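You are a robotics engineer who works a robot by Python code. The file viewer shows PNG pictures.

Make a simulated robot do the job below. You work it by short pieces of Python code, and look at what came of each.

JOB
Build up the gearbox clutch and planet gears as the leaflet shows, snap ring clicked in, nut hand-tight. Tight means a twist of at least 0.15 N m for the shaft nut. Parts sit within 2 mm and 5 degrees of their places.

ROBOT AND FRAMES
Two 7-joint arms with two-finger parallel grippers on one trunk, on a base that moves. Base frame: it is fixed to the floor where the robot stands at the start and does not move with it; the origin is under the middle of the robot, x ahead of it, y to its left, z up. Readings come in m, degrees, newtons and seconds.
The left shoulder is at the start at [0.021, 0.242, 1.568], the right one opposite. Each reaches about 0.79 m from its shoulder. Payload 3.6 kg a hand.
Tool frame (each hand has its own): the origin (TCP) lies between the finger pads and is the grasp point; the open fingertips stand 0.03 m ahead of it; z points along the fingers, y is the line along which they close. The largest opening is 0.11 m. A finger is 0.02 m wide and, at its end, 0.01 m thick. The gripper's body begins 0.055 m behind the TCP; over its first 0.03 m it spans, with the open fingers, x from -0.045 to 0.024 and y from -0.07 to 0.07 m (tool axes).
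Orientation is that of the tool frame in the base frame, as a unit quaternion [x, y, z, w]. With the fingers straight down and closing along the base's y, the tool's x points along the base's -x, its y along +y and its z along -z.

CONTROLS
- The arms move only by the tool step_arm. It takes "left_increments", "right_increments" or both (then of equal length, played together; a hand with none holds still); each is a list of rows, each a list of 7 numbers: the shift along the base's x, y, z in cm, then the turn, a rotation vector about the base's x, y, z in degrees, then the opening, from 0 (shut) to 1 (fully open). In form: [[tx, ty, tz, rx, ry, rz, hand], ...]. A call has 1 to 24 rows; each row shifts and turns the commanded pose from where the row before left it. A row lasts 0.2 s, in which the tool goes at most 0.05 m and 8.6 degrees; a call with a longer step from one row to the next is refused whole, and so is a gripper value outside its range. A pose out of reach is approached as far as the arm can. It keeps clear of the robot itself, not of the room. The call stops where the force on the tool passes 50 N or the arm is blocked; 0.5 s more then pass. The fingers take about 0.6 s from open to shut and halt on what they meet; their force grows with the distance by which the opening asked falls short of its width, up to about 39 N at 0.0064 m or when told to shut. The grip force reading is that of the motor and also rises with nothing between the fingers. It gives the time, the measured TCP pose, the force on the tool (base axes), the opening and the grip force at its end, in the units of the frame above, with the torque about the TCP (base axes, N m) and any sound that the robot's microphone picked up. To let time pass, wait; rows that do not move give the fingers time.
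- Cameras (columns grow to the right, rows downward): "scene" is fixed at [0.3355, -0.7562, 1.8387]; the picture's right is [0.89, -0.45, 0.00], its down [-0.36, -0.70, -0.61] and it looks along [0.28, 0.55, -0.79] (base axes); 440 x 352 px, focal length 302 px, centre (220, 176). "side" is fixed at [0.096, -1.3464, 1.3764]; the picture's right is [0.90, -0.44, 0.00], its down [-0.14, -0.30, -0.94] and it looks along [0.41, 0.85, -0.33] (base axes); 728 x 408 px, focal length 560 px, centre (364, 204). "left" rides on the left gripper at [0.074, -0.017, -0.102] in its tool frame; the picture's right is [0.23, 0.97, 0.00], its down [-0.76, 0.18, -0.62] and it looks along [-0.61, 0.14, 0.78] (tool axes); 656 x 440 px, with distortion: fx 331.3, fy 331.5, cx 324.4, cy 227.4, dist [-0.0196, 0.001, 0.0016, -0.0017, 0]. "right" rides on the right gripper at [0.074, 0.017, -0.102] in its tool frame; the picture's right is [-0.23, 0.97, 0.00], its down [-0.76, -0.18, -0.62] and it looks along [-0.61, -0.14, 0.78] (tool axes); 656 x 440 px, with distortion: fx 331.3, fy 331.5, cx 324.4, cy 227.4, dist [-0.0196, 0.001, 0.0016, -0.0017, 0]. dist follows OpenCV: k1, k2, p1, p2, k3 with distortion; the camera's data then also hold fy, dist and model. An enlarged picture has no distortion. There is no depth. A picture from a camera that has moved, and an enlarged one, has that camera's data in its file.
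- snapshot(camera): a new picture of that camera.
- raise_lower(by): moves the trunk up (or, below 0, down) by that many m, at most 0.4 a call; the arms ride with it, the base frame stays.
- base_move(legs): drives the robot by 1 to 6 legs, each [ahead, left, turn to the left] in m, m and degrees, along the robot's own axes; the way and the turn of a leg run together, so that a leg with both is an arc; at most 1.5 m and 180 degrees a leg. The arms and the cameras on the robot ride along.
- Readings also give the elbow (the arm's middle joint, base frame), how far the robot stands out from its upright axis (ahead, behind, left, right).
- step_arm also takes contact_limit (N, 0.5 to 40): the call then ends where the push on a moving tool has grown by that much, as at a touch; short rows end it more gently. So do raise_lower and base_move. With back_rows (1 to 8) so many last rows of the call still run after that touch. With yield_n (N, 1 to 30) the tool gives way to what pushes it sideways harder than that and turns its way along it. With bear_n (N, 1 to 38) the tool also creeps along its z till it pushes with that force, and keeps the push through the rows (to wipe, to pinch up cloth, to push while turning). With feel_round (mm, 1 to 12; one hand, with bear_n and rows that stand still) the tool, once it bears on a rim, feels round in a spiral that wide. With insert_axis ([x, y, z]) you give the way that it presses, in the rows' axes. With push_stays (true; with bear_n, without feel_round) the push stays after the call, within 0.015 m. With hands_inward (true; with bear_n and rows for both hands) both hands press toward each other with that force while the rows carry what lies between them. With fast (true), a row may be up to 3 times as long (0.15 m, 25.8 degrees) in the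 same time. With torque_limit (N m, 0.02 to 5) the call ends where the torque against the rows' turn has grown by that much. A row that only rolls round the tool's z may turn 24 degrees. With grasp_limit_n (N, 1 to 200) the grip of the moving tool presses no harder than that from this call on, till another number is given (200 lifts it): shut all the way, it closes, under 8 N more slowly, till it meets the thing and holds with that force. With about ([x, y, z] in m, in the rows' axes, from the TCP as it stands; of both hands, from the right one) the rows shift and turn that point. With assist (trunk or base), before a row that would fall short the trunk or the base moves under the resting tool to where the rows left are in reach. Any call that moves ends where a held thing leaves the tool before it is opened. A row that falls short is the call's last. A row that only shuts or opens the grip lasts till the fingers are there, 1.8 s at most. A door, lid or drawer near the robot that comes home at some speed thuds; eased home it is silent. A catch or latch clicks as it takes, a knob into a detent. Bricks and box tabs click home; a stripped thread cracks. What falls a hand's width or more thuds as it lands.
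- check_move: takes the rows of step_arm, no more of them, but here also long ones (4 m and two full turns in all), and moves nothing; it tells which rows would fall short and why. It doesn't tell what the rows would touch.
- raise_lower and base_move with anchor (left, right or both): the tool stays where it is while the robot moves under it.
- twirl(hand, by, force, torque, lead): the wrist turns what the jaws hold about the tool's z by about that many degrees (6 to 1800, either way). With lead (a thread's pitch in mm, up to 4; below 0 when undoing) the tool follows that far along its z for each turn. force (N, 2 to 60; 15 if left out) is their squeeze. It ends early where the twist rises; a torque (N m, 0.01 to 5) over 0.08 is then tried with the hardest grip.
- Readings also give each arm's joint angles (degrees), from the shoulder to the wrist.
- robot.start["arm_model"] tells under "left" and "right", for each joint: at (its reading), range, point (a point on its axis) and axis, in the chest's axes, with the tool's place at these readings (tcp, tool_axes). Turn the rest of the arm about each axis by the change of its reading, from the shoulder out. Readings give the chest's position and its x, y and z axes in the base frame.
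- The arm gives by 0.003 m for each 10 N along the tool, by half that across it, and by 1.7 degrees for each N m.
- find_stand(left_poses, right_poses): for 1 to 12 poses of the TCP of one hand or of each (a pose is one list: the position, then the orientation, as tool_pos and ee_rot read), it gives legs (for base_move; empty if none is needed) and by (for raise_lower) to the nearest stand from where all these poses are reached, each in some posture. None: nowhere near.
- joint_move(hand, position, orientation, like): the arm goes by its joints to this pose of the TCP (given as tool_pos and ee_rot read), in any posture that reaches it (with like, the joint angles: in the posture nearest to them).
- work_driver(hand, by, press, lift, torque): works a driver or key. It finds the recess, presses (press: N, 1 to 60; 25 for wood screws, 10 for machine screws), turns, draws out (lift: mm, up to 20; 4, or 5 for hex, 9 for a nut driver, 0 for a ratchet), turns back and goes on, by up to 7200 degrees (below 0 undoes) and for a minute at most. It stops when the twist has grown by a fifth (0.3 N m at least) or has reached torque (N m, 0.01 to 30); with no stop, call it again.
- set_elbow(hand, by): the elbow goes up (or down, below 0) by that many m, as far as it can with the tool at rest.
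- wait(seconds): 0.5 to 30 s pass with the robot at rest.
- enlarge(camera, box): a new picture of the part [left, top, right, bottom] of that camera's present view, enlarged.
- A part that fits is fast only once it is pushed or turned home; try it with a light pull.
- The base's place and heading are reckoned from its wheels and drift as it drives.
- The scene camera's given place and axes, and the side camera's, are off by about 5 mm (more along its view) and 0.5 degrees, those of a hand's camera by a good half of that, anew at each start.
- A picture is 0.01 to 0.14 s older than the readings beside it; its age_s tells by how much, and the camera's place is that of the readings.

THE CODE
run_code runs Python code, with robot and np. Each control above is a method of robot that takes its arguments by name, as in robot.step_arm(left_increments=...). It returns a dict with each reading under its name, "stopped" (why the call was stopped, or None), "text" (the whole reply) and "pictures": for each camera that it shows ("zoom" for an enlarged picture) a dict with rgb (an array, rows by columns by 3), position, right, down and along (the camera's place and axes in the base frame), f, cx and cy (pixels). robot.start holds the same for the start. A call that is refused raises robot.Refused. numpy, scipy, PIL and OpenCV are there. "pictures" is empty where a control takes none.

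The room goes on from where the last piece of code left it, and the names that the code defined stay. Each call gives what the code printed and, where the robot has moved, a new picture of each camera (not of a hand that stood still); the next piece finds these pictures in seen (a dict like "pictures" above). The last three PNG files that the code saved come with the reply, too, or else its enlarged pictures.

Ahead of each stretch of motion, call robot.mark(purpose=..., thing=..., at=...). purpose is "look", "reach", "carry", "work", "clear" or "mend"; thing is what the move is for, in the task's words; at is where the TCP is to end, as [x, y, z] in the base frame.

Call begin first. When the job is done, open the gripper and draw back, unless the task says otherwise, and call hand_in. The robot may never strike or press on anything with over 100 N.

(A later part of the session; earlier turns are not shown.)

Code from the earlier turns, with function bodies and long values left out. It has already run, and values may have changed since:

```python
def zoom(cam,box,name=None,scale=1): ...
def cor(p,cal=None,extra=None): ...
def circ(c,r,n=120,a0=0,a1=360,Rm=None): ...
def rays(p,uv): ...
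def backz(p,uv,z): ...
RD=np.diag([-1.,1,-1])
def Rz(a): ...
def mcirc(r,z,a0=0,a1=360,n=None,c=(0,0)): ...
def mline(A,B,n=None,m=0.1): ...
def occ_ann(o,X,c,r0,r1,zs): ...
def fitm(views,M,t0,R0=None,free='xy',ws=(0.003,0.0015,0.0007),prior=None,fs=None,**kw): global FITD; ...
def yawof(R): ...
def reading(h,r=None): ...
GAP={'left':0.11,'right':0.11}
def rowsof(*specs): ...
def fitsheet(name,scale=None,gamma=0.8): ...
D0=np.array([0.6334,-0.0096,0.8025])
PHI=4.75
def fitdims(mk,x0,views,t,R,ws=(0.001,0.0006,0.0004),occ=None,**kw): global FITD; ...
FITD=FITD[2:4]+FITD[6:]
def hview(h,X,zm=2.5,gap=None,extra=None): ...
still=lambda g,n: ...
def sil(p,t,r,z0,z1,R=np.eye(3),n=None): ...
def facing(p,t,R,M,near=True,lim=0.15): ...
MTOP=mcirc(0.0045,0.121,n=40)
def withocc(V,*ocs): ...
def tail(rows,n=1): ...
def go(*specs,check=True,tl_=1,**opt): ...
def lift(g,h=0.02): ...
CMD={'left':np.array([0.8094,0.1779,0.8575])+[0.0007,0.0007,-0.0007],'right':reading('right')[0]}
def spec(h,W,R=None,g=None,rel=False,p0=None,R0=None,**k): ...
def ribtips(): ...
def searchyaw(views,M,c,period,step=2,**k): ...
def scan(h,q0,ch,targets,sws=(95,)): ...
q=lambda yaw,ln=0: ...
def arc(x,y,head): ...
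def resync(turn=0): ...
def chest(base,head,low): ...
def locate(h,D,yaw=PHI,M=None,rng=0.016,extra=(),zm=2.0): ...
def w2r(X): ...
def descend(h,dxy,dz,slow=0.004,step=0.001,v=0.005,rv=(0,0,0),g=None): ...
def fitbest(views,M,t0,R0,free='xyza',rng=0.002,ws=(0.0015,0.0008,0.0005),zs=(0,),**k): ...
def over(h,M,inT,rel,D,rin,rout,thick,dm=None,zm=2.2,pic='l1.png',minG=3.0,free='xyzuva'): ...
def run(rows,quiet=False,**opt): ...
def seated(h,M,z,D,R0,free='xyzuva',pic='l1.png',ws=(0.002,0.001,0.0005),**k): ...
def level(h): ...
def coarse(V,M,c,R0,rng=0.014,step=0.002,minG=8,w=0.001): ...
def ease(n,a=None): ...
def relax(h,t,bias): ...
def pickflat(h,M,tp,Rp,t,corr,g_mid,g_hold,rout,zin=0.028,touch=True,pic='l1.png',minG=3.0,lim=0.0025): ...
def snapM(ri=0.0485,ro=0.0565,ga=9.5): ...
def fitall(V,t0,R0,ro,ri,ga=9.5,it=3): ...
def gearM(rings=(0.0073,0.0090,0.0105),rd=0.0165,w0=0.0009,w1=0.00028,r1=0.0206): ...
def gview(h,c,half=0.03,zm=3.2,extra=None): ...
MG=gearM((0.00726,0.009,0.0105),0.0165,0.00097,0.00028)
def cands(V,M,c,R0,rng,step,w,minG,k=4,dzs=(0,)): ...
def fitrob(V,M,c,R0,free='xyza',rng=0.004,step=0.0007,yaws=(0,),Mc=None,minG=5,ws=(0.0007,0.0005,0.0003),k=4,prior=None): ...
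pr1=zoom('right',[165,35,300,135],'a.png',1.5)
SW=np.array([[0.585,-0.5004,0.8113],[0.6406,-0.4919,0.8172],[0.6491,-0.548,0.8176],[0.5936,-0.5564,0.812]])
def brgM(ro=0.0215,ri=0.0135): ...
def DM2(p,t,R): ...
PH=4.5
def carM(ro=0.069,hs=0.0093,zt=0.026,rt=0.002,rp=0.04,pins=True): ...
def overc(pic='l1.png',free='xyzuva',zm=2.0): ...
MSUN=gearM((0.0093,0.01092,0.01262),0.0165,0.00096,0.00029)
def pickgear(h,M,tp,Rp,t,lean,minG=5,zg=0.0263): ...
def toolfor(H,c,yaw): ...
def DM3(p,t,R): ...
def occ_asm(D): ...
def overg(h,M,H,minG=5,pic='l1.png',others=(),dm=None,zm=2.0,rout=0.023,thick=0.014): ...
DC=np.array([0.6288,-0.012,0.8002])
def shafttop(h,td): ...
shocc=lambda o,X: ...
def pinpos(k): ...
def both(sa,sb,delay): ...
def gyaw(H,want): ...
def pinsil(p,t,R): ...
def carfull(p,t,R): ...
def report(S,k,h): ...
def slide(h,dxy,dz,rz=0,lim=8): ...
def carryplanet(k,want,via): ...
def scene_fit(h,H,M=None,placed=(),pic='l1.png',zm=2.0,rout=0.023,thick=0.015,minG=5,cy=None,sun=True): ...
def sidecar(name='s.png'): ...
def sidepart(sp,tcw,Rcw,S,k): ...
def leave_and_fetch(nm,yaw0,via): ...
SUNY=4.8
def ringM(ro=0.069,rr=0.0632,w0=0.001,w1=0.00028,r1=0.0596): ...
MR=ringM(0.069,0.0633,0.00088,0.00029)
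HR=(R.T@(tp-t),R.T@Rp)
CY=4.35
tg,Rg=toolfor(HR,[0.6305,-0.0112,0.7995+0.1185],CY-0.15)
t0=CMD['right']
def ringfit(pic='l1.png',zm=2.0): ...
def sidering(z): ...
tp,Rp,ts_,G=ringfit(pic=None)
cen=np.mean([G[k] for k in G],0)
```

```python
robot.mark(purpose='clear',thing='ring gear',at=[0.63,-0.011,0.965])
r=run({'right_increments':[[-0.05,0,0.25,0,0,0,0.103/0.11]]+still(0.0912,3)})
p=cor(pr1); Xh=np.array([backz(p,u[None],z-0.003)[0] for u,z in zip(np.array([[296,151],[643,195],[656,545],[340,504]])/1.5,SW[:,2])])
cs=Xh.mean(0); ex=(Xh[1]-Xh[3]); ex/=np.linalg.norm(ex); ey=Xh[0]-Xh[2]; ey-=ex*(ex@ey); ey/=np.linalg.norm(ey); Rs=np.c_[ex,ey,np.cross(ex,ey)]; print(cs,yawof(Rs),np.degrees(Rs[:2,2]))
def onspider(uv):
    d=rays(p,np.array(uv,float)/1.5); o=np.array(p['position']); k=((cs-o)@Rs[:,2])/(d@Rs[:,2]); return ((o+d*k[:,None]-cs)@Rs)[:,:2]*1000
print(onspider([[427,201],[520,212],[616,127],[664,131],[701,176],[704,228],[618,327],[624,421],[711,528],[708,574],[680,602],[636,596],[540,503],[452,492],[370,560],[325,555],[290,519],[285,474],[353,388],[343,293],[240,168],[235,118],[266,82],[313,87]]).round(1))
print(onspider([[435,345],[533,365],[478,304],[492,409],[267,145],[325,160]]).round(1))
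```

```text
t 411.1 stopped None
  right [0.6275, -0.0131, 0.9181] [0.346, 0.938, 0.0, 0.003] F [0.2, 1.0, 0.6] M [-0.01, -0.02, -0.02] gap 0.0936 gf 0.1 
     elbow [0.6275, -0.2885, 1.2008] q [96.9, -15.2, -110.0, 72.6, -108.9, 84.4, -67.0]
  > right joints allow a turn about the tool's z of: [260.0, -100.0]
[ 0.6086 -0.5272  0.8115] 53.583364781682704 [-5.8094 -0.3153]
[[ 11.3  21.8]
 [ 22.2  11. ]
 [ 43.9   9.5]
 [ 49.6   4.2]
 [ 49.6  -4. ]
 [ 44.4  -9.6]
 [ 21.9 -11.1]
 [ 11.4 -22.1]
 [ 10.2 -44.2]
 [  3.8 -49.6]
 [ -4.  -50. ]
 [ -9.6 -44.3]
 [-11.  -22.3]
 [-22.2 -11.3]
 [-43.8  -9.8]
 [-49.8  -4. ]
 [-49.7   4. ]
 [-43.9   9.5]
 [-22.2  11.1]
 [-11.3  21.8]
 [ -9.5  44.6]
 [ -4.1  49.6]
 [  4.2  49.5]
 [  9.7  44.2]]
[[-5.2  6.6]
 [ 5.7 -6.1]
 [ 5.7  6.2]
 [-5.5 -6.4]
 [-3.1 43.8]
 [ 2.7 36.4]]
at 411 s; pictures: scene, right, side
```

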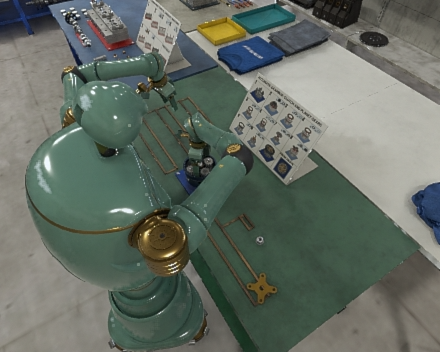

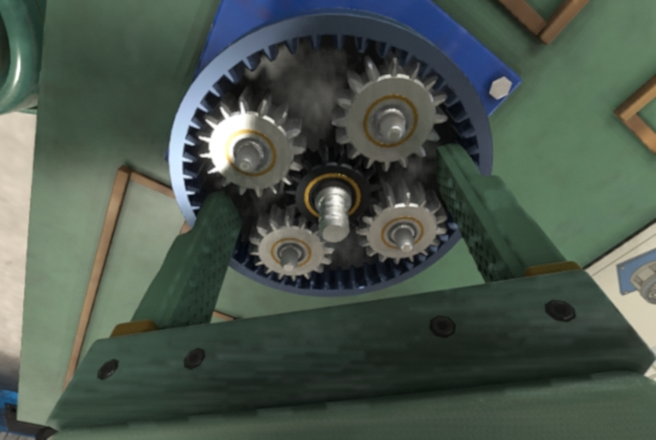

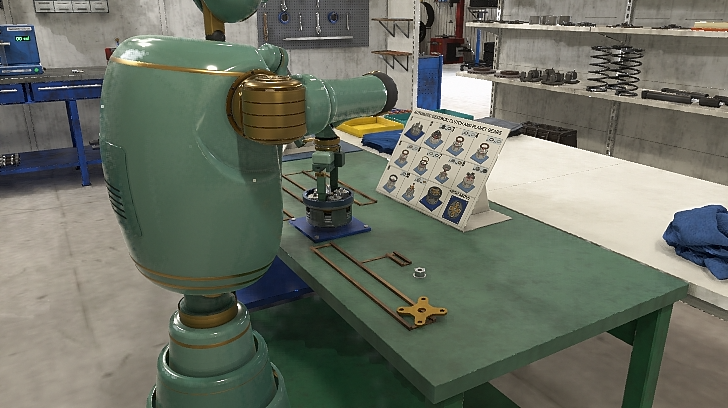

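```python
def spidM(rc=0.0084,rp=0.00465):
    V_=[]
    for k in range(4):
        for v in[(22.1,-11.15),(44.2,-9.6),(49.7,-4.05),(49.7,4.05),(44.2,9.6),(22.1,11.15)]: V_.append((Rz(90*k)@[v[0]/1000,v[1]/1000,0])[:2])
    return np.vstack([mcirc(rc,0,n=36)]+[mcirc(rp,0,n=20,c=(0.04*np.cos(a),0.04*np.sin(a))) for a in np.arange(4)*np.pi/2]+[mline(np.r_[V_[i],0],np.r_[V_[(i+1)%24],0],n=max(4,int(np.linalg.norm(V_[i]-V_[(i+1)%24])/0.0018))) for i in range(24)])
MSP=spidM()
ts2,Rs2,info=fitm([(cor(pr1),None)],MSP,cs,Rs,free='xyzuva',ws=(0.001,0.0006),minG=6); print(ts2,yawof(Rs2),np.degrees(Rs2[:2,2]),info['inl'],info['found'])
Rg=Rs2@Rz(-135)@RD; tg=cs+Rs2[:,2]*0.0268+[0.001,0.001,0.026]; print(yawof(Rg@RD),tg)
robot.mark(purpose='reach',thing='spider',at=[float(tg[0]),float(tg[1]),0.838])
t0=CMD['right']
sp=spec('right',[[t0[0],t0[1],0.965],[0.625,-0.12,0.965],[tg[0]+0.002,tg[1]+0.04,0.90],tg],R=Rg,g=0.064,rad=0.025,v=0.042,gwin=(0.2,0.8),rwin=(0.18,0.92))
r=run({'right_increments':still(GAP['right'],1)+[[0,0,0.3,0,0,0,GAP['right']/0.11]]}) if False else None
rows=tail(rowsof(sp),1); rows['right_increments']=still(GAP['right'],1)+rows['right_increments']; print(len(rows['right_increments']))
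c_=robot.check_move(right_increments=[[float(a) for a in r_] for r_ in rows['right_increments'][:23]+[[0,0,-2.7,0,0,0,0.6]]])['text']; print(c_)
pz=zoom('right',[150,130,330,251],'a.png',1.3); pz2=zoom('right',[380,110,560,231],'b.png',1.3)
```

```text
[ 0.6088 -0.5269  0.8126] 53.622209025902784 [-5.8744 -0.4914] 292 292
-81.54843198454057 [ 0.6068 -0.5264  0.8642]
21
every row is in reach
at 411 s; pictures: scene, side, a.png, b.png
```

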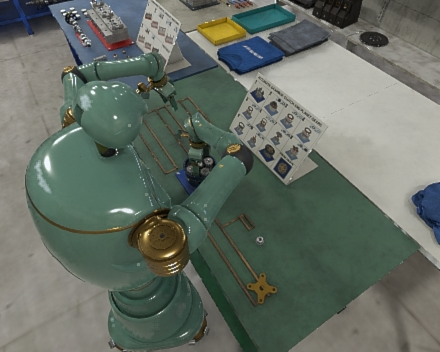

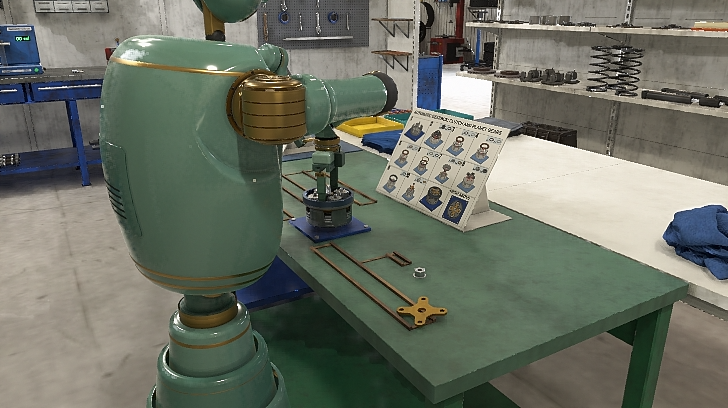

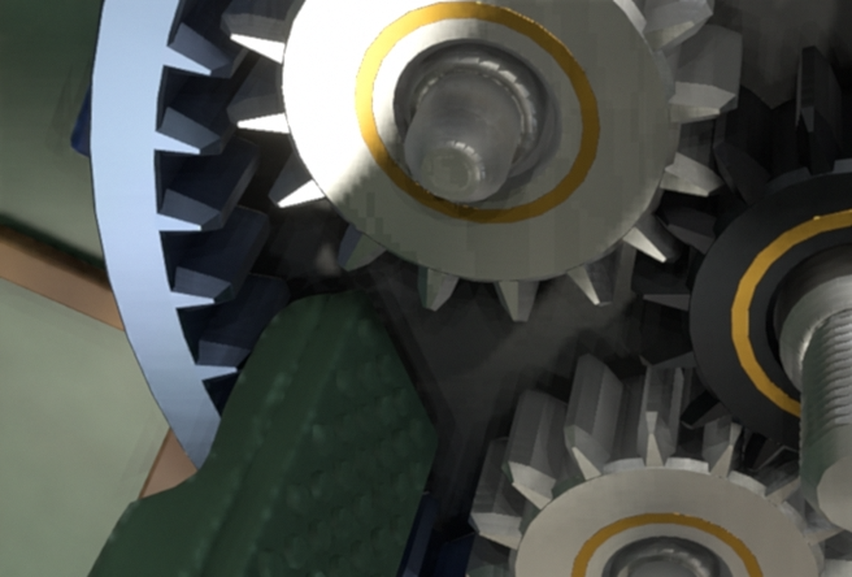

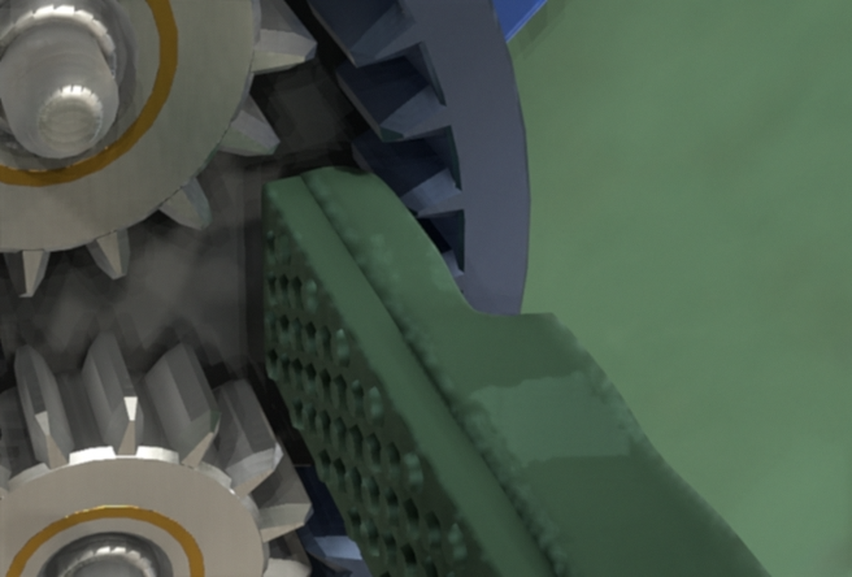

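```python
r=run(rows)
V,t,R=hview('right',circ(cs,0.056),2.0)
tp,Rp,info=fitrob(V,MSP,cs,Rs2,free='xyzuva',rng=0.005,step=0.001,ws=(0.001,0.0007,0.0004),minG=6,k=3); print(tp,yawof(Rp),np.degrees(Rp[:2,2]),info,'in tool',R.T@(tp-t),np.degrees((R.T@Rp[:,2])[:2]),t,CMD['right'],yawof(R@RD))
x=fitdims(lambda x:spidM(*x),[0.0084,0.00465],V,tp,Rp,ws=(0.0005,0.0003),minG=4); print(x[0]*1000,x[1:]); fitsheet('l1.png')
zoom('side',[303,174,355,212],'s.png',1.5)
```

```text
t 416.1 stopped None
  right [0.6053, -0.5257, 0.8656] [0.651, 0.757, 0.037, 0.038] F [0.4, -0.7, -0.7] M [0.01, -0.03, -0.02] gap 0.0639 gf 0.0 
     elbow [0.4516, -0.7408, 1.1975] q [98.8, 86.5, -129.9, 133.9, -144.1, 71.2, -51.6]
  > right joints allow a turn about the tool's z of: [220.0, -120.0]
[ 0.6094 -0.5261  0.8124] 53.654443198006234 [-5.9533 -0.5473] {'n': 282, 'found': 282, 'inl': 282, 'rms': 0.06} in tool [-0.0016 -0.0011  0.0539] [-0.0557  0.0709] [ 0.6046 -0.5248  0.8661] [ 0.6068 -0.5264  0.8642] -81.47222817241223
[8.3405 4.5977] (282, 282, 0.032)
at 416 s; pictures: scene, right, side, l1.png, s.png
```

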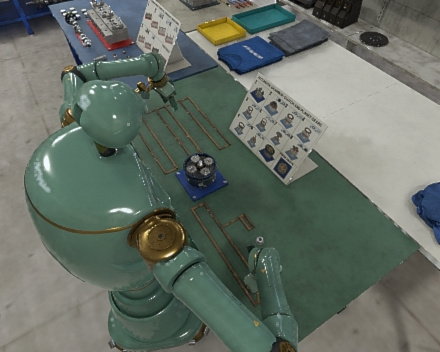

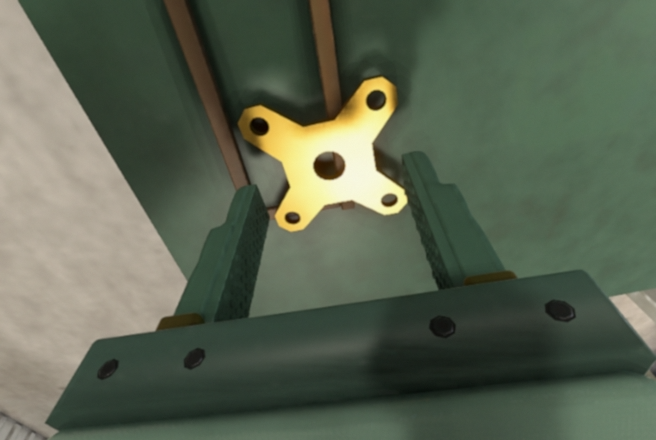

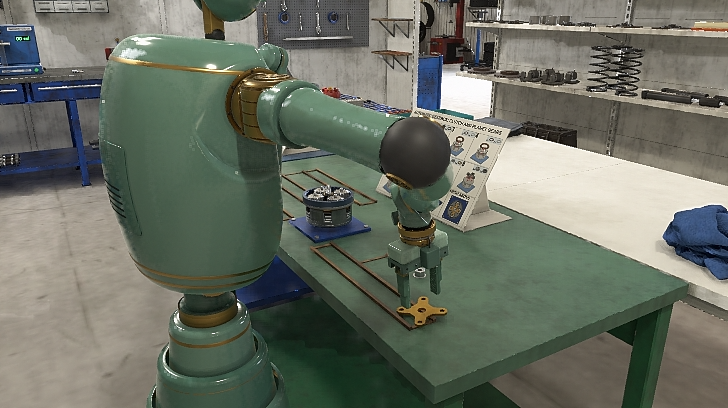

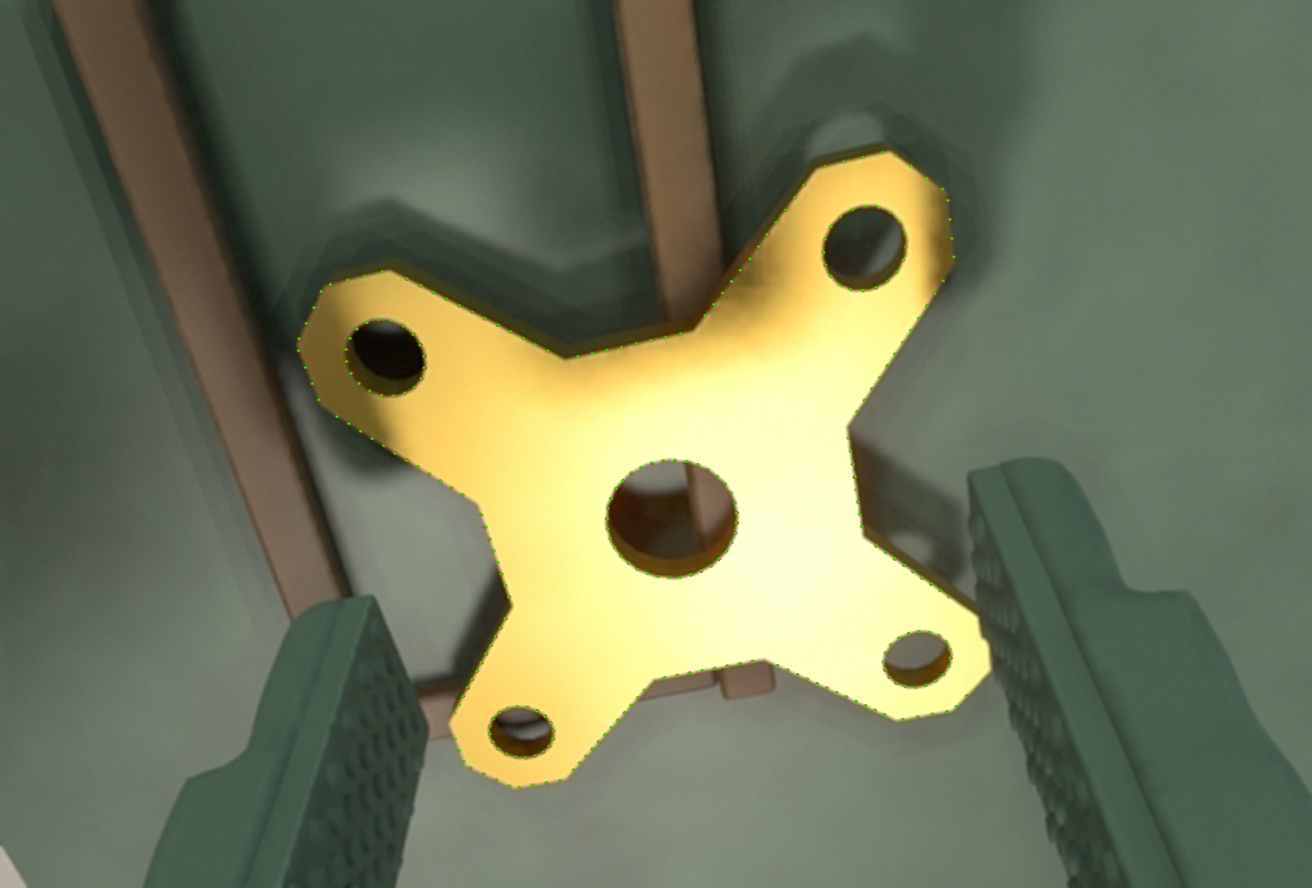

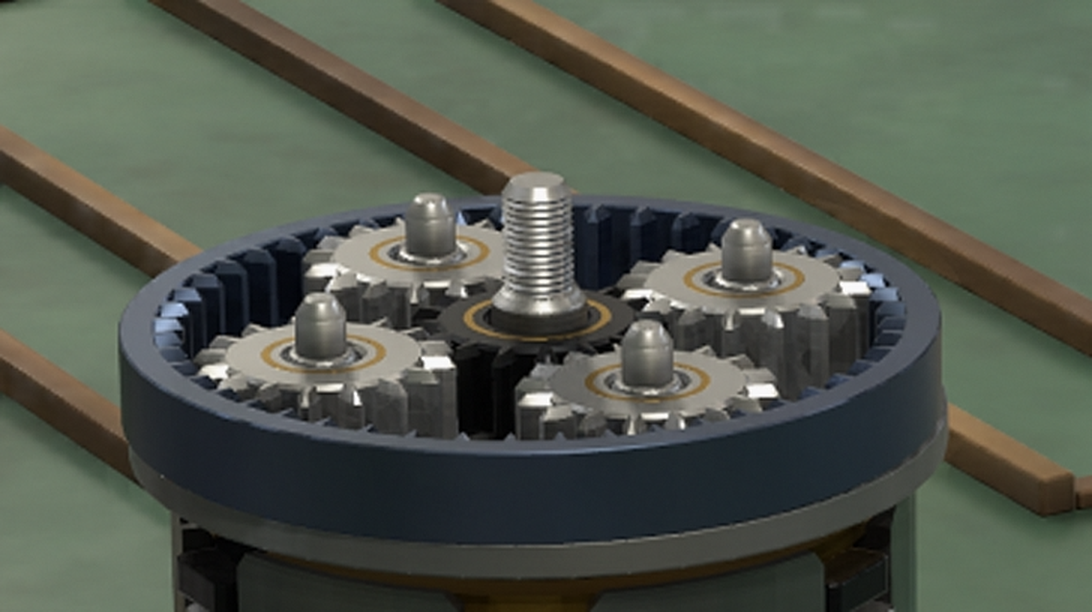

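```python
p=V[0][0]
X=backz(p,np.array([[130,0],[215,250],[275,425],[335,595],[55,0],[290,615]])/2.,0.8069); print(((X-tp)@R*1000).round(1))
X=backz(p,np.array([[418,688],[452,680]])/2.,0.8045); print(((X-tp)@R*1000).round(1))
```

```text
[[ 69.3 -41.    0.7]
 [ 44.3 -43.    0.6]
 [ 23.2 -44.6   0.6]
 [ -1.1 -46.3   0.6]
 [ 71.1 -48.1  -0.1]
 [ -2.3 -53.1  -0.1]]
[[-19.9 -41.6   3.6]
 [-20.  -36.6   4.2]]
at 416 s; pictures: none, as the robot has not moved
```

```python
MSP=spidM(0.00834,0.0046)
d=tp+0.0262*Rp[:,2]-t; res_=0.5*(t+reading('right')[0])-CMD['right']; print(d,res_); d=d+res_*[0.6,0.6,0.5]
r=run(tail(descend('right',d[:2],d[2],slow=0.005,step=0.0025,v=0.007,g=0.060),1),contact_limit=3)
V,t,R=hview('right',circ(tp,0.056),2.0)
tp,Rp,info=fitrob(V,MSP,tp,Rp,free='xyzuva',rng=0.003,step=0.001,ws=(0.001,0.0007,0.0004),minG=6,k=3); off=R.T@(tp-t); print(tp,yawof(Rp),info,'in tool',off)
assert abs(off[0])<0.002 and abs(off[1])<0.002 and 0.0245<off[2]<0.0278
dd=R@[off[0],off[1],np.clip(off[2]-0.0262,-0.001,0.001)]*80
r=run({'right_increments':[[dd[0],dd[1],dd[2],0,0,0,0.054/0.11]]+still(0.050,1)+still(0.0455,2)+lift(0.0455)})
V,t,R=hview('right',circ(tp+[0,0,0.02],0.056),2.0)
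tp,Rp,info=fitrob(V,MSP,t+R@[0,0,0.0262],Rp,free='xyzuva',rng=0.002,step=0.001,ws=(0.001,0.0007,0.0004),minG=6,k=3); print(tp,yawof(Rp),np.degrees(Rp[:2,2]),info,'in tool',R.T@(tp-t),np.degrees((R.T@Rp[:,2])[:2])); fitsheet('l1.png')
HR=(R.T@(tp-t),R.T@Rp)
```

```text
[ 0.0021 -0.0015 -0.0277] [-0.0019  0.0011  0.0017]
t 417.7 stopped None
  right [0.6062, -0.5291, 0.8382] [0.651, 0.757, 0.037, 0.037] F [-0.1, 0.1, 0.6] M [0.01, -0.03, 0.02] gap 0.0605 gf 0.0 
     elbow [0.4668, -0.7363, 1.1918] q [94.4, 83.0, -131.2, 130.1, -146.0, 65.3, -46.6]
  > right joints allow a turn about the tool's z of: [220.0, -130.0]
[ 0.6091 -0.5267  0.8121] 53.59318589697073 {'n': 524, 'found': 349, 'inl': 346, 'rms': 0.086} in tool [0.     0.0016 0.0262]
t 420.2 stopped None
  right [0.6084, -0.5281, 0.8579] [0.652, 0.757, 0.036, 0.038] F [-0.5, 0.0, -0.8] M [-0.01, 0.01, 0.03] gap 0.0499 gf 22.6 
     elbow [0.458, -0.7403, 1.1962] q [96.8, 85.6, -129.0, 132.5, -144.3, 69.8, -50.8]
  > right joints allow a turn about the tool's z of: [220.0, -120.0]
[ 0.6105 -0.5275  0.8331] 53.77174371101062 [-5.8808 -0.4411] {'n': 448, 'found': 287, 'inl': 281, 'rms': 0.103} in tool [-0.0004 -0.0001  0.0266] [-0.1461  0.0902]
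at 420 s; pictures: scene, right, side, l1.png
```

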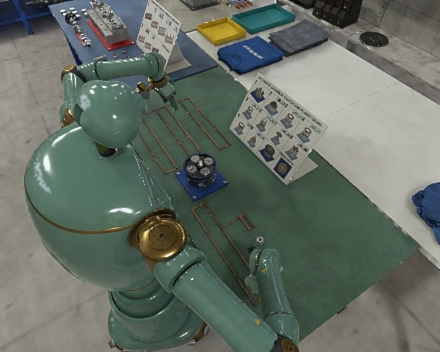

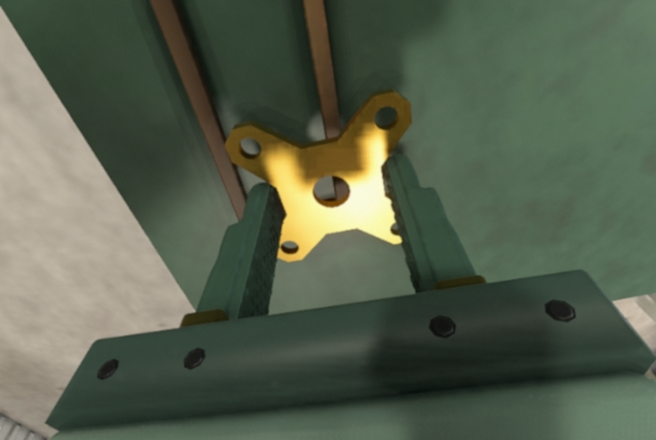

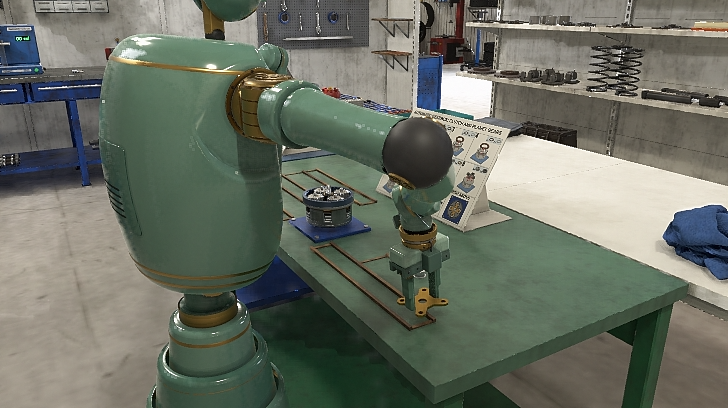

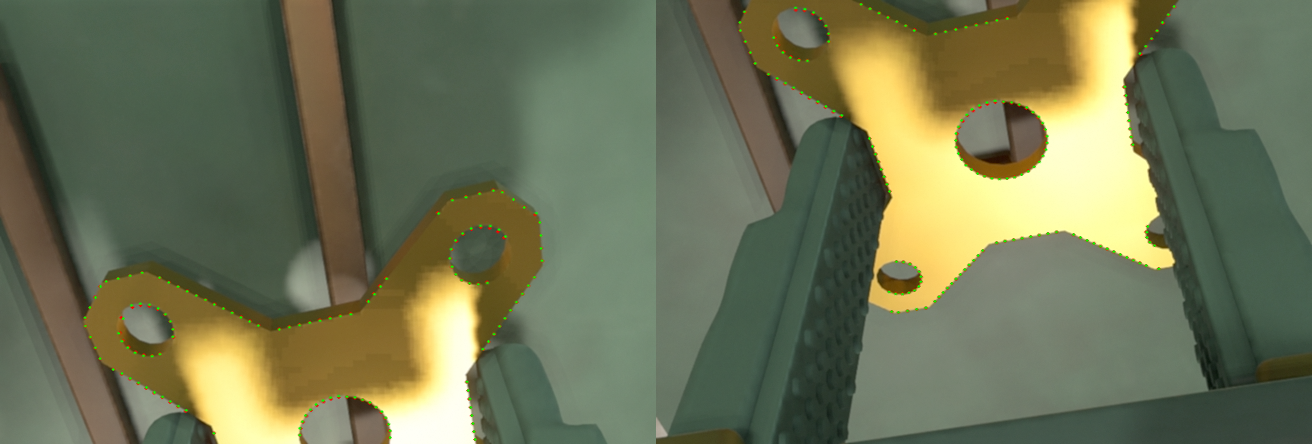

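```python
def asmcheck(pic='a.png'):
    sc_=cor(zoom('scene',[178,148,222,183])); sd_=cor(zoom('side',[303,174,355,212]))
    def Mr(p,t,R): return np.vstack([MR[:192],MR[192:][::1],sil(p,t,0.069,-0.015,-0.001,R,14),facing(p,t,R,mcirc(0.069,-0.016,n=160))])
    out={}
    for nm,VV in(('both',[(sc_,None),(sd_,None)]),):
        F=[]
        t_,R_,info=fitbest(VV,Mr,D0+[-0.001,0,0.0966],Rz(PHI),free='xyza',ws=(0.0012,0.0006,0.0004),rng=0.001,minG=3); print('ring',((t_-D0)*1000).round(2),'%.2f'%(yawof(R_)-PHI),info['inl'],info['found']); F.append(list(FITD)); out['ring']=t_
        t2,R2,info=fitbest(VV,lambda p,t,R:np.vstack([MTOP,sil(p,t,0.006,0.104,0.118,R,10)]),D0,np.eye(3),free='xyz',ws=(0.0012,0.0006,0.0004),rng=0.001,minG=3); print('shaft',((t2-D0)*1000).round(2),info['inl'],info['found']); F.append(list(FITD))
        for k in range(4):
            c=D0+Rz(PHI+90*k)@[0.04,0,0.0947]; t3,R3,info=fitbest(VV,MG,c,Rz(PHI+10.8),free='xyza',ws=(0.0008,0.0005),rng=0.0007,minG=4); print('planet',k,((t3-c)*1000).round(2),'%.2f'%(yawof(R3)-PHI-11.25),info['inl'],info['found']); F.append(list(FITD))
        print('ring - shaft',((t_-t2)*1000).round(2))
        globals()['FITD']=[(F[0][i][0],np.vstack([f[i][1] for f in F]),np.vstack([f[i][2] for f in F])) for i in range(len(F[0]))]
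    fitsheet(pic,scale=1.3,gamma=0.7)
asmcheck()
```

```text
ring [-1.14  0.81 96.18] -0.17 1188 1463
shaft [ 0.41  0.67 -0.82] 109 112
planet 0 [0.81 0.3  0.48] -1.45 304 442
planet 1 [-0.24  0.47  0.66] -2.50 324 465
planet 2 [ 1.31  1.56 -0.86] 0.11 304 436
planet 3 [-0.13  1.78 -0.78] -0.68 277 396
ring - shaft [-1.55  0.14 97.01]
at 420 s; pictures: a.png
```

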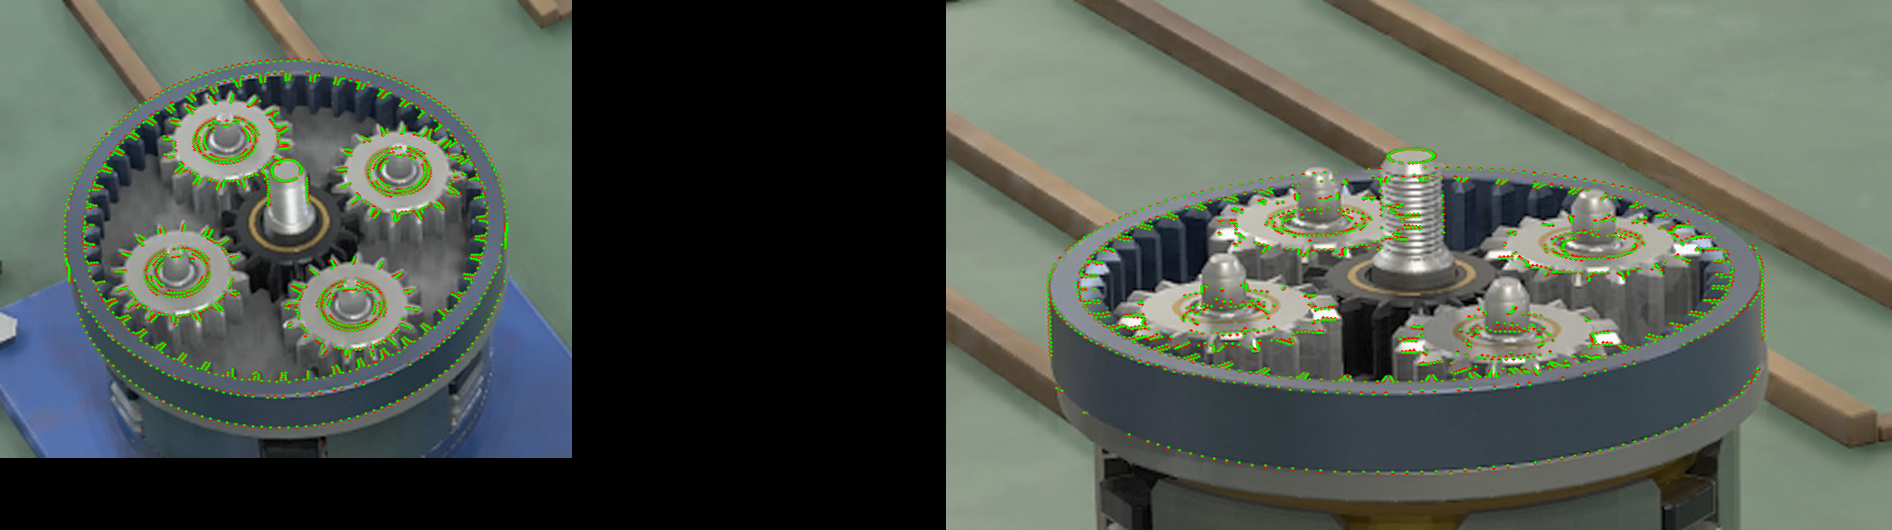

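```python
tg,Rg=toolfor(HR,[0.6305,-0.0112,0.7995+0.1345],CY+90); print(tg,yawof(Rg@RD))
robot.mark(purpose='carry',thing='spider',at=[float(tg[0]),float(tg[1]),0.928])
t0=CMD['right']
r=go(spec('right',[[t0[0]+0.004,t0[1]+0.05,0.91],[0.625,-0.12,0.968],tg],R=Rg,rad=0.04,v=0.04))
def spfit(pic='l1.png',zm=2.0,ring=True):
    h='right'; t,R=reading(h); c=t+R@HR[0]
    V,t,R=hview(h,np.vstack([circ(DC+[0,0,0.096],0.072),circ(c,0.052)]),zm); c=t+R@HR[0]; Rp=R@HR[1]; oa=occ_asm(DC); F=[]
    tp,Rp,info=fitm(withocc(V,oa),MSP,c,Rp,free='xyzuva',ws=(0.0006,0.0004),minG=4); print('spider yaw %.2f'%(yawof(Rp)%90),'tilt',np.degrees(Rp[:2,2]).round(2),info['inl'],info['found'],'slip',(R.T@(tp-c)*1000).round(2)); F.append(list(FITD))
    def ocp(o,X):
        out=np.zeros(len(X),bool)
        for z in(c[2],c[2]-0.006):
            k=(z-o[2])/(X[:,2]-o[2]); Q=np.abs(((o+(X-o)*k[:,None])-c)@Rp)[:,:2]; a=Q.max(1); b=Q.min(1)
            out|=(X[:,2]<z)&(((b<0.012)&(a<0.051))|(a+b<0.035))&(np.hypot(a,b)>0.008)&(np.hypot(a-0.04,b)>0.0043)
        return out
    VV=withocc(V,ocp,oa); G={}
    tr_,Rr_,info=fitrob(VV,MR,np.r_[c[:2],DC[2]+0.0966],Rz(PH-0.2),Mc=MR[:192:2],rng=0.004,step=0.001,ws=(0.001,0.0007,0.0004),minG=3,k=3); print('ring - spider',((tr_-tp)*1000).round(2),'yaw %.2f'%yawof(Rr_),info); F.append(list(FITD))
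    for k in range(4):
        try:
            pin=tr_+[0.0013,0,-0.0018]+Rz(CY+90*k)@[0.04,0,0]; t_,R_,info=fitrob(VV,MG,pin,Rz(CY+10.75),rng=0.0014,yaws=(-2,0,2),k=2,free='xya'); F.append(list(FITD)); G[k]=t_
            print('  planet',k,'- hole',((t_-tp-Rz(yawof(Rp)%90+90*k)@[0.04,0,0])*1000).round(2),info)
        except Exception as e_: print('  planet',k,'not seen')
    try:
        t2,R2,info=fitrob(withocc(V,ocp),MTOP,tr_+[0.0013,0,-0.0966],np.eye(3),Mc=MTOP,free='xy',rng=0.002,ws=(0.0008,0.0005),k=2); print('shaft - spider',((t2-tp)*1000).round(2)[:2],'ring - shaft',((tr_-t2)*1000).round(2)[:2],info); F.append(list(FITD))
    except Exception as e_: print('shaft not seen')
    globals()['FITD']=[(F[0][i][0],np.vstack([f[i][1] for f in F]),np.vstack([f[i][2] for f in F])) for i in range(len(F[0]))]
    if pic: fitsheet(pic,gamma=0.7)
    print('tool',t,'read',reading(h)[0],'cmd',CMD[h]); return tp,Rp,tr_,G
def sidespider(z,yaw):
    sp=cor(zoom('side',[303,170,355,208],'s.png',1.5))
    a,Ra,i1=fitrob([(sp,None)],MSP,D0+[0,0,z],Rz(yaw+PHI-PH),free='xza',ws=(0.001,0.0006,0.0004),rng=0.002,step=0.001,minG=6,k=6); print('side spider - drum: along right %.2f, z %.2f yaw %.2f'%((a-D0)[:2]@[0.9,-0.43]*1000,(a-D0)[2]*1000,(yawof(Ra)+PH-PHI)%90),i1)
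tp,Rp,tr_,G=spfit(); sidespider(0.0966+(tp-tr_)[2],yawof(Rp))
```

```text
[ 0.6302 -0.0109  0.9606] -40.88706136381576
t 424.4 stopped None
  right [0.6284, -0.0114, 0.9633] [0.348, 0.938, 0.0, 0.003] F [0.5, -0.6, -0.8] M [0.03, -0.02, 0.01] gap 0.0499 gf 22.9 
     elbow [0.6347, -0.293, 1.21] q [97.9, -13.3, -102.2, 74.5, -114.3, 93.8, -70.2]
  > right joints allow a turn about the tool's z of: [260.0, -100.0]
spider yaw 4.17 tilt [ 0.22 -0.01] 308 320 slip [-0.01 -0.05  0.02]
ring - spider [ -2.28  -0.8  -40.37] yaw 4.34 {'n': 1002, 'found': 608, 'inl': 561, 'rms': 0.113}
  planet 0 - hole [ 13.29  45.2  -42.17] {'n': 736, 'found': 46, 'inl': 45, 'rms': 0.144}
  planet 1 - hole [ -0.89  -0.43 -42.17] {'n': 506, 'found': 213, 'inl': 213, 'rms': 0.073}
  planet 2 - hole [ -0.72  -1.25 -42.17] {'n': 474, 'found': 281, 'inl': 281, 'rms': 0.103}
  planet 3 - hole [ -0.31  -0.11 -42.17] {'n': 32, 'found': 15, 'inl': 15, 'rms': 0.076}
shaft - spider [-0.24 -0.77] ring - shaft [-2.04 -0.03] {'n': 30, 'found': 27, 'inl': 24, 'rms': 0.111}
tool [ 0.6292 -0.0103  0.9626] read [ 0.6284 -0.0114  0.9633] cmd [ 0.6302 -0.0109  0.9606]
side spider - drum: along right 0.63, z 137.48 yaw 4.35 {'n': 292, 'found': 210, 'inl': 208, 'rms': 0.096}
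at 424 s; pictures: scene, right, side, l1.png, s.png
```

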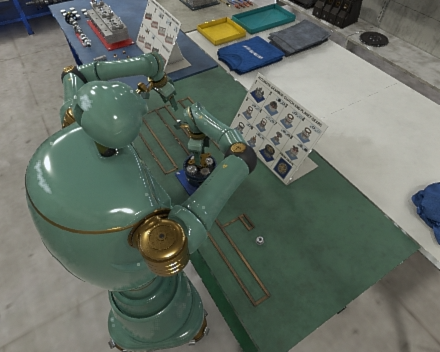

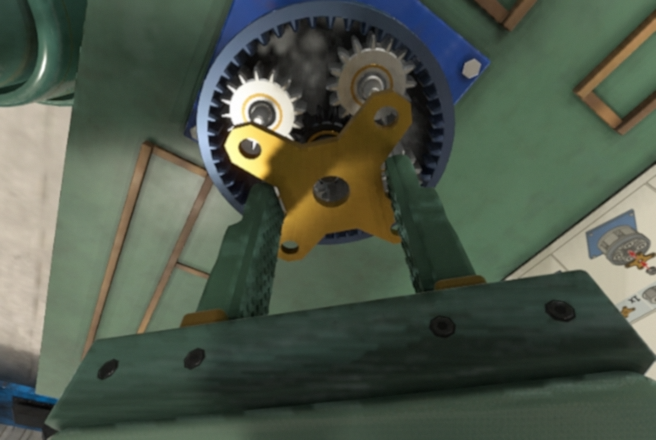

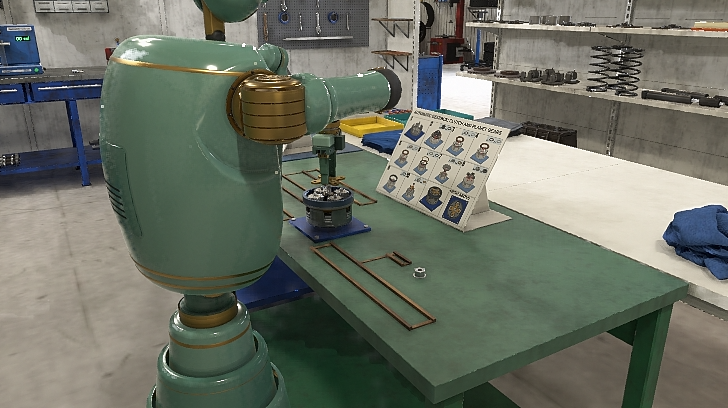

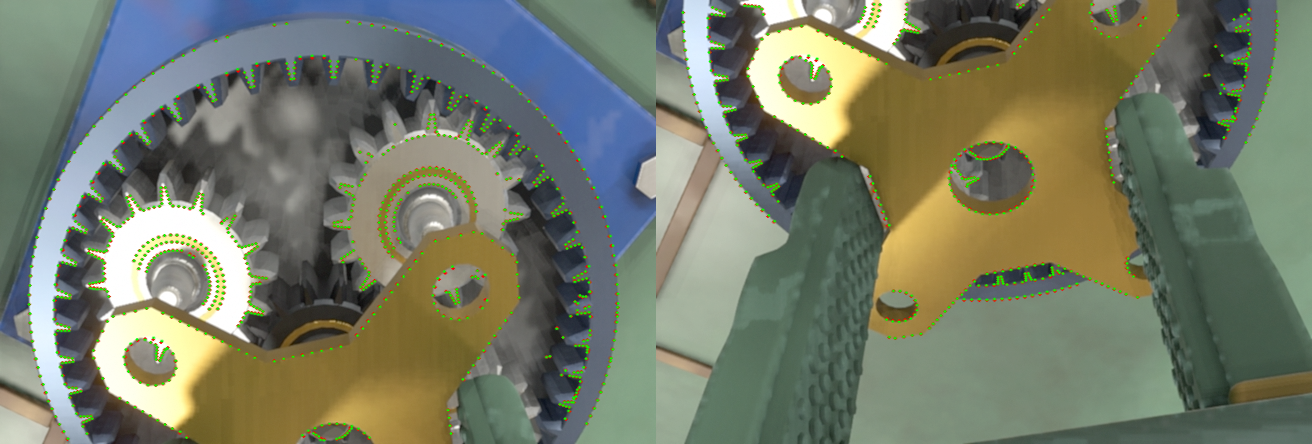

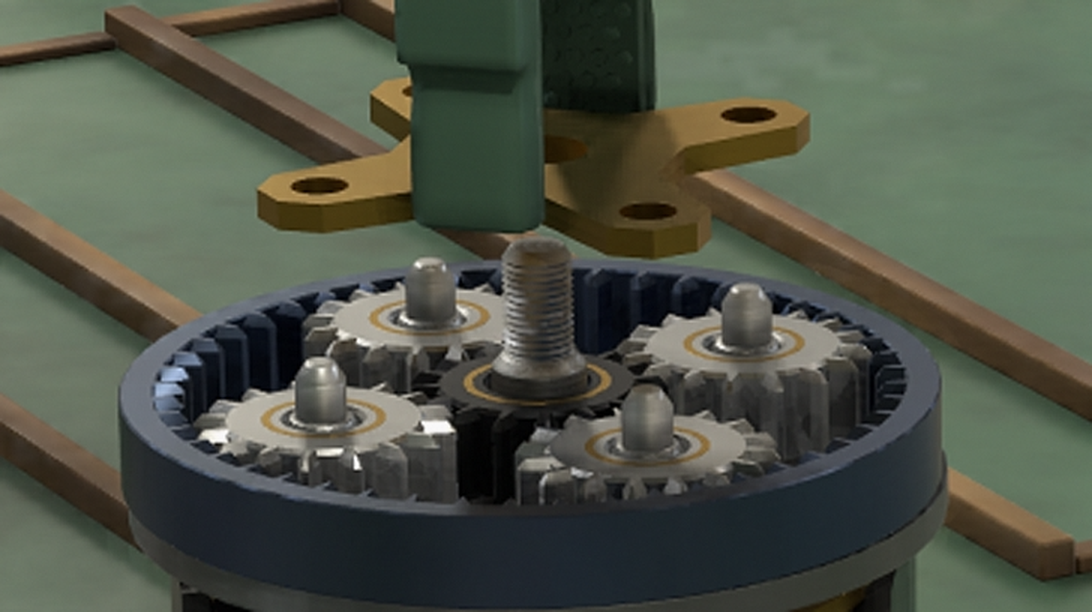

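```python
r=run(tail(descend('right',(-0.0009,-0.0007),-0.0228,slow=0.004,step=0.002,v=0.005),1),contact_limit=4)
tp,Rp,tr_,G=spfit(); sidespider(0.0966+(tp-tr_)[2],yawof(Rp))
```

```text
t 426.2 stopped None
  right [0.6264, -0.0126, 0.9388] [0.348, 0.938, 0.0, 0.003] F [-0.4, -0.1, -1.7] M [0.0, 0.0, -0.01] gap 0.0499 gf 22.7 
     elbow [0.6329, -0.2963, 1.1962] q [95.4, -13.6, -103.8, 73.9, -115.4, 91.6, -69.1]
  > right joints allow a turn about the tool's z of: [260.0, -100.0]
spider yaw 4.23 tilt [-0.21  0.18] 322 333 slip [-0.06 -0.06  0.01]
ring - spider [ -0.66  -0.06 -17.07] yaw 4.32 {'n': 882, 'found': 592, 'inl': 555, 'rms': 0.106}
  planet 0 not seen
  planet 1 - hole [  0.86   0.27 -18.87] {'n': 300, 'found': 134, 'inl': 134, 'rms': 0.079}
  planet 2 - hole [  0.81  -0.57 -18.87] {'n': 292, 'found': 217, 'inl': 216, 'rms': 0.113}
  planet 3 - hole [  1.35   0.15 -18.87] {'n': 6, 'found': 2, 'inl': 2, 'rms': 0.0}
shaft - spider [ 0.7  -0.19] ring - shaft [-1.36  0.13] {'n': 80, 'found': 54, 'inl': 54, 'rms': 0.042}
tool [ 0.6278 -0.0106  0.9412] read [ 0.6264 -0.0126  0.9388] cmd [ 0.6293 -0.0116  0.9378]
side spider - drum: along right -0.64, z 113.86 yaw 4.36 {'n': 292, 'found': 216, 'inl': 212, 'rms': 0.104}
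at 426 s; pictures: scene, right, side, l1.png, s.png
```

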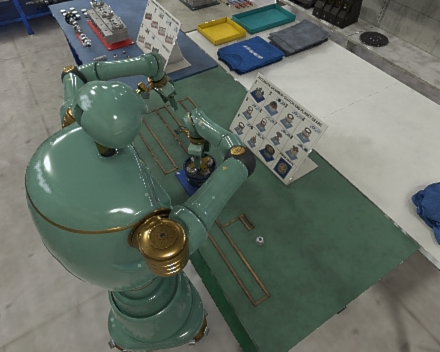

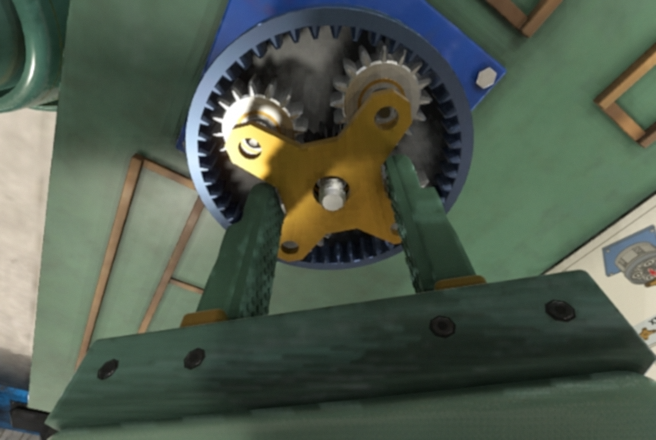

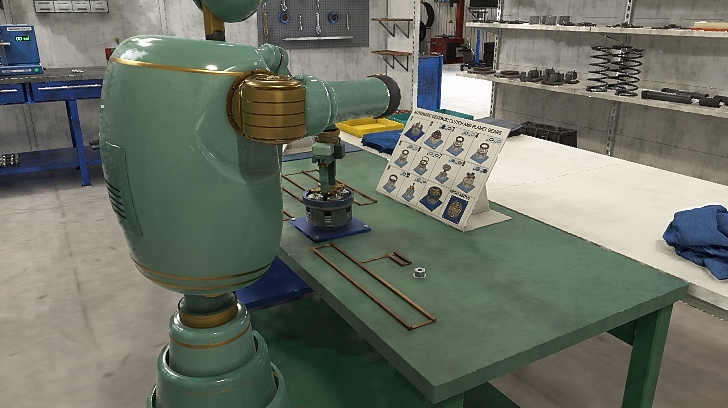

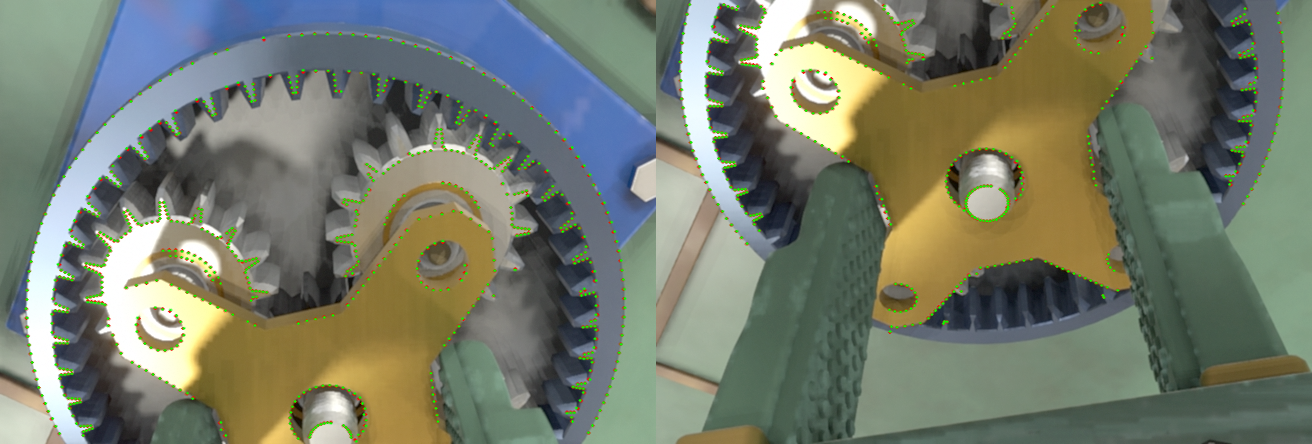

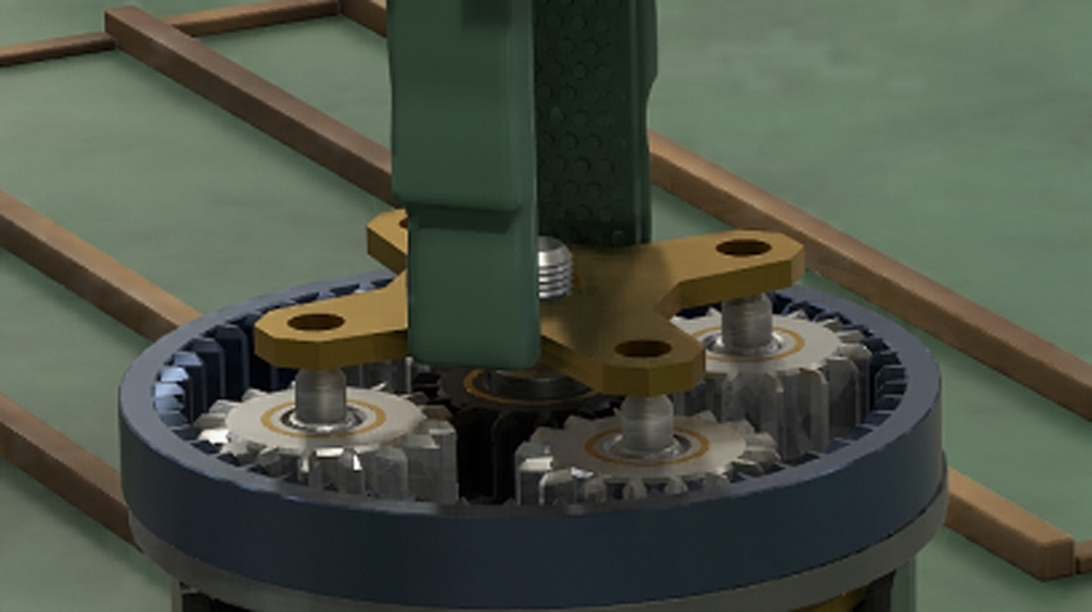

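```python
r=slide('right',(0.0006,0.0),-0.0133,0.0,lim=8)
tp,Rp,tr_,G=spfit(); sidespider(0.0966+(tp-tr_)[2],yawof(Rp))
```

```text
t 429.1 stopped stopped in row 12 (right hand): the force on the tool changed by as much as was asked; the commanded pose now lies on the row's line, as far along as the tool got
  right [0.6282, -0.013, 0.9293] [0.348, 0.938, 0.0, 0.003] F [0.0, 1.1, -0.6] M [0.0, 0.01, 0.0] gap 0.0499 gf 23.1 
     elbow [0.6322, -0.2933, 1.1904] q [94.2, -13.8, -104.7, 73.2, -115.8, 90.5, -68.9]
  > right joints allow a turn about the tool's z of: [260.0, -100.0]
  > stopped in row 12 (right hand): the force on the tool changed by as much as was asked; the commanded pose now lies on the row's line, as far along as the tool got
spider yaw 4.32 tilt [0.02 0.01] 297 310 slip [-0.1  -0.03  0.28]
ring - spider [-0.94  0.26 -5.3 ] yaw 4.42 {'n': 868, 'found': 598, 'inl': 551, 'rms': 0.107}
  planet 0 - hole [ 1.36 -0.13 -7.1 ] {'n': 50, 'found': 25, 'inl': 25, 'rms': 0.098}
  planet 1 - hole [ 0.65  0.56 -7.1 ] {'n': 312, 'found': 157, 'inl': 157, 'rms': 0.098}
  planet 2 - hole [ 0.59 -0.29 -7.1 ] {'n': 278, 'found': 238, 'inl': 238, 'rms': 0.112}
  planet 3 - hole [ 1.43 -0.71 -7.1 ] {'n': 88, 'found': 35, 'inl': 34, 'rms': 0.12}
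shaft - spider [0.43 0.15] ring - shaft [-1.37  0.1 ] {'n': 80, 'found': 56, 'inl': 56, 'rms': 0.041}
tool [ 0.6285 -0.0121  0.9291] read [ 0.6282 -0.013   0.9293] cmd [ 0.6299 -0.0116  0.9293]
side spider - drum: along right -0.41, z 102.37 yaw 4.26 {'n': 292, 'found': 207, 'inl': 199, 'rms': 0.123}
at 429 s; pictures: scene, right, side, l1.png, s.png
```

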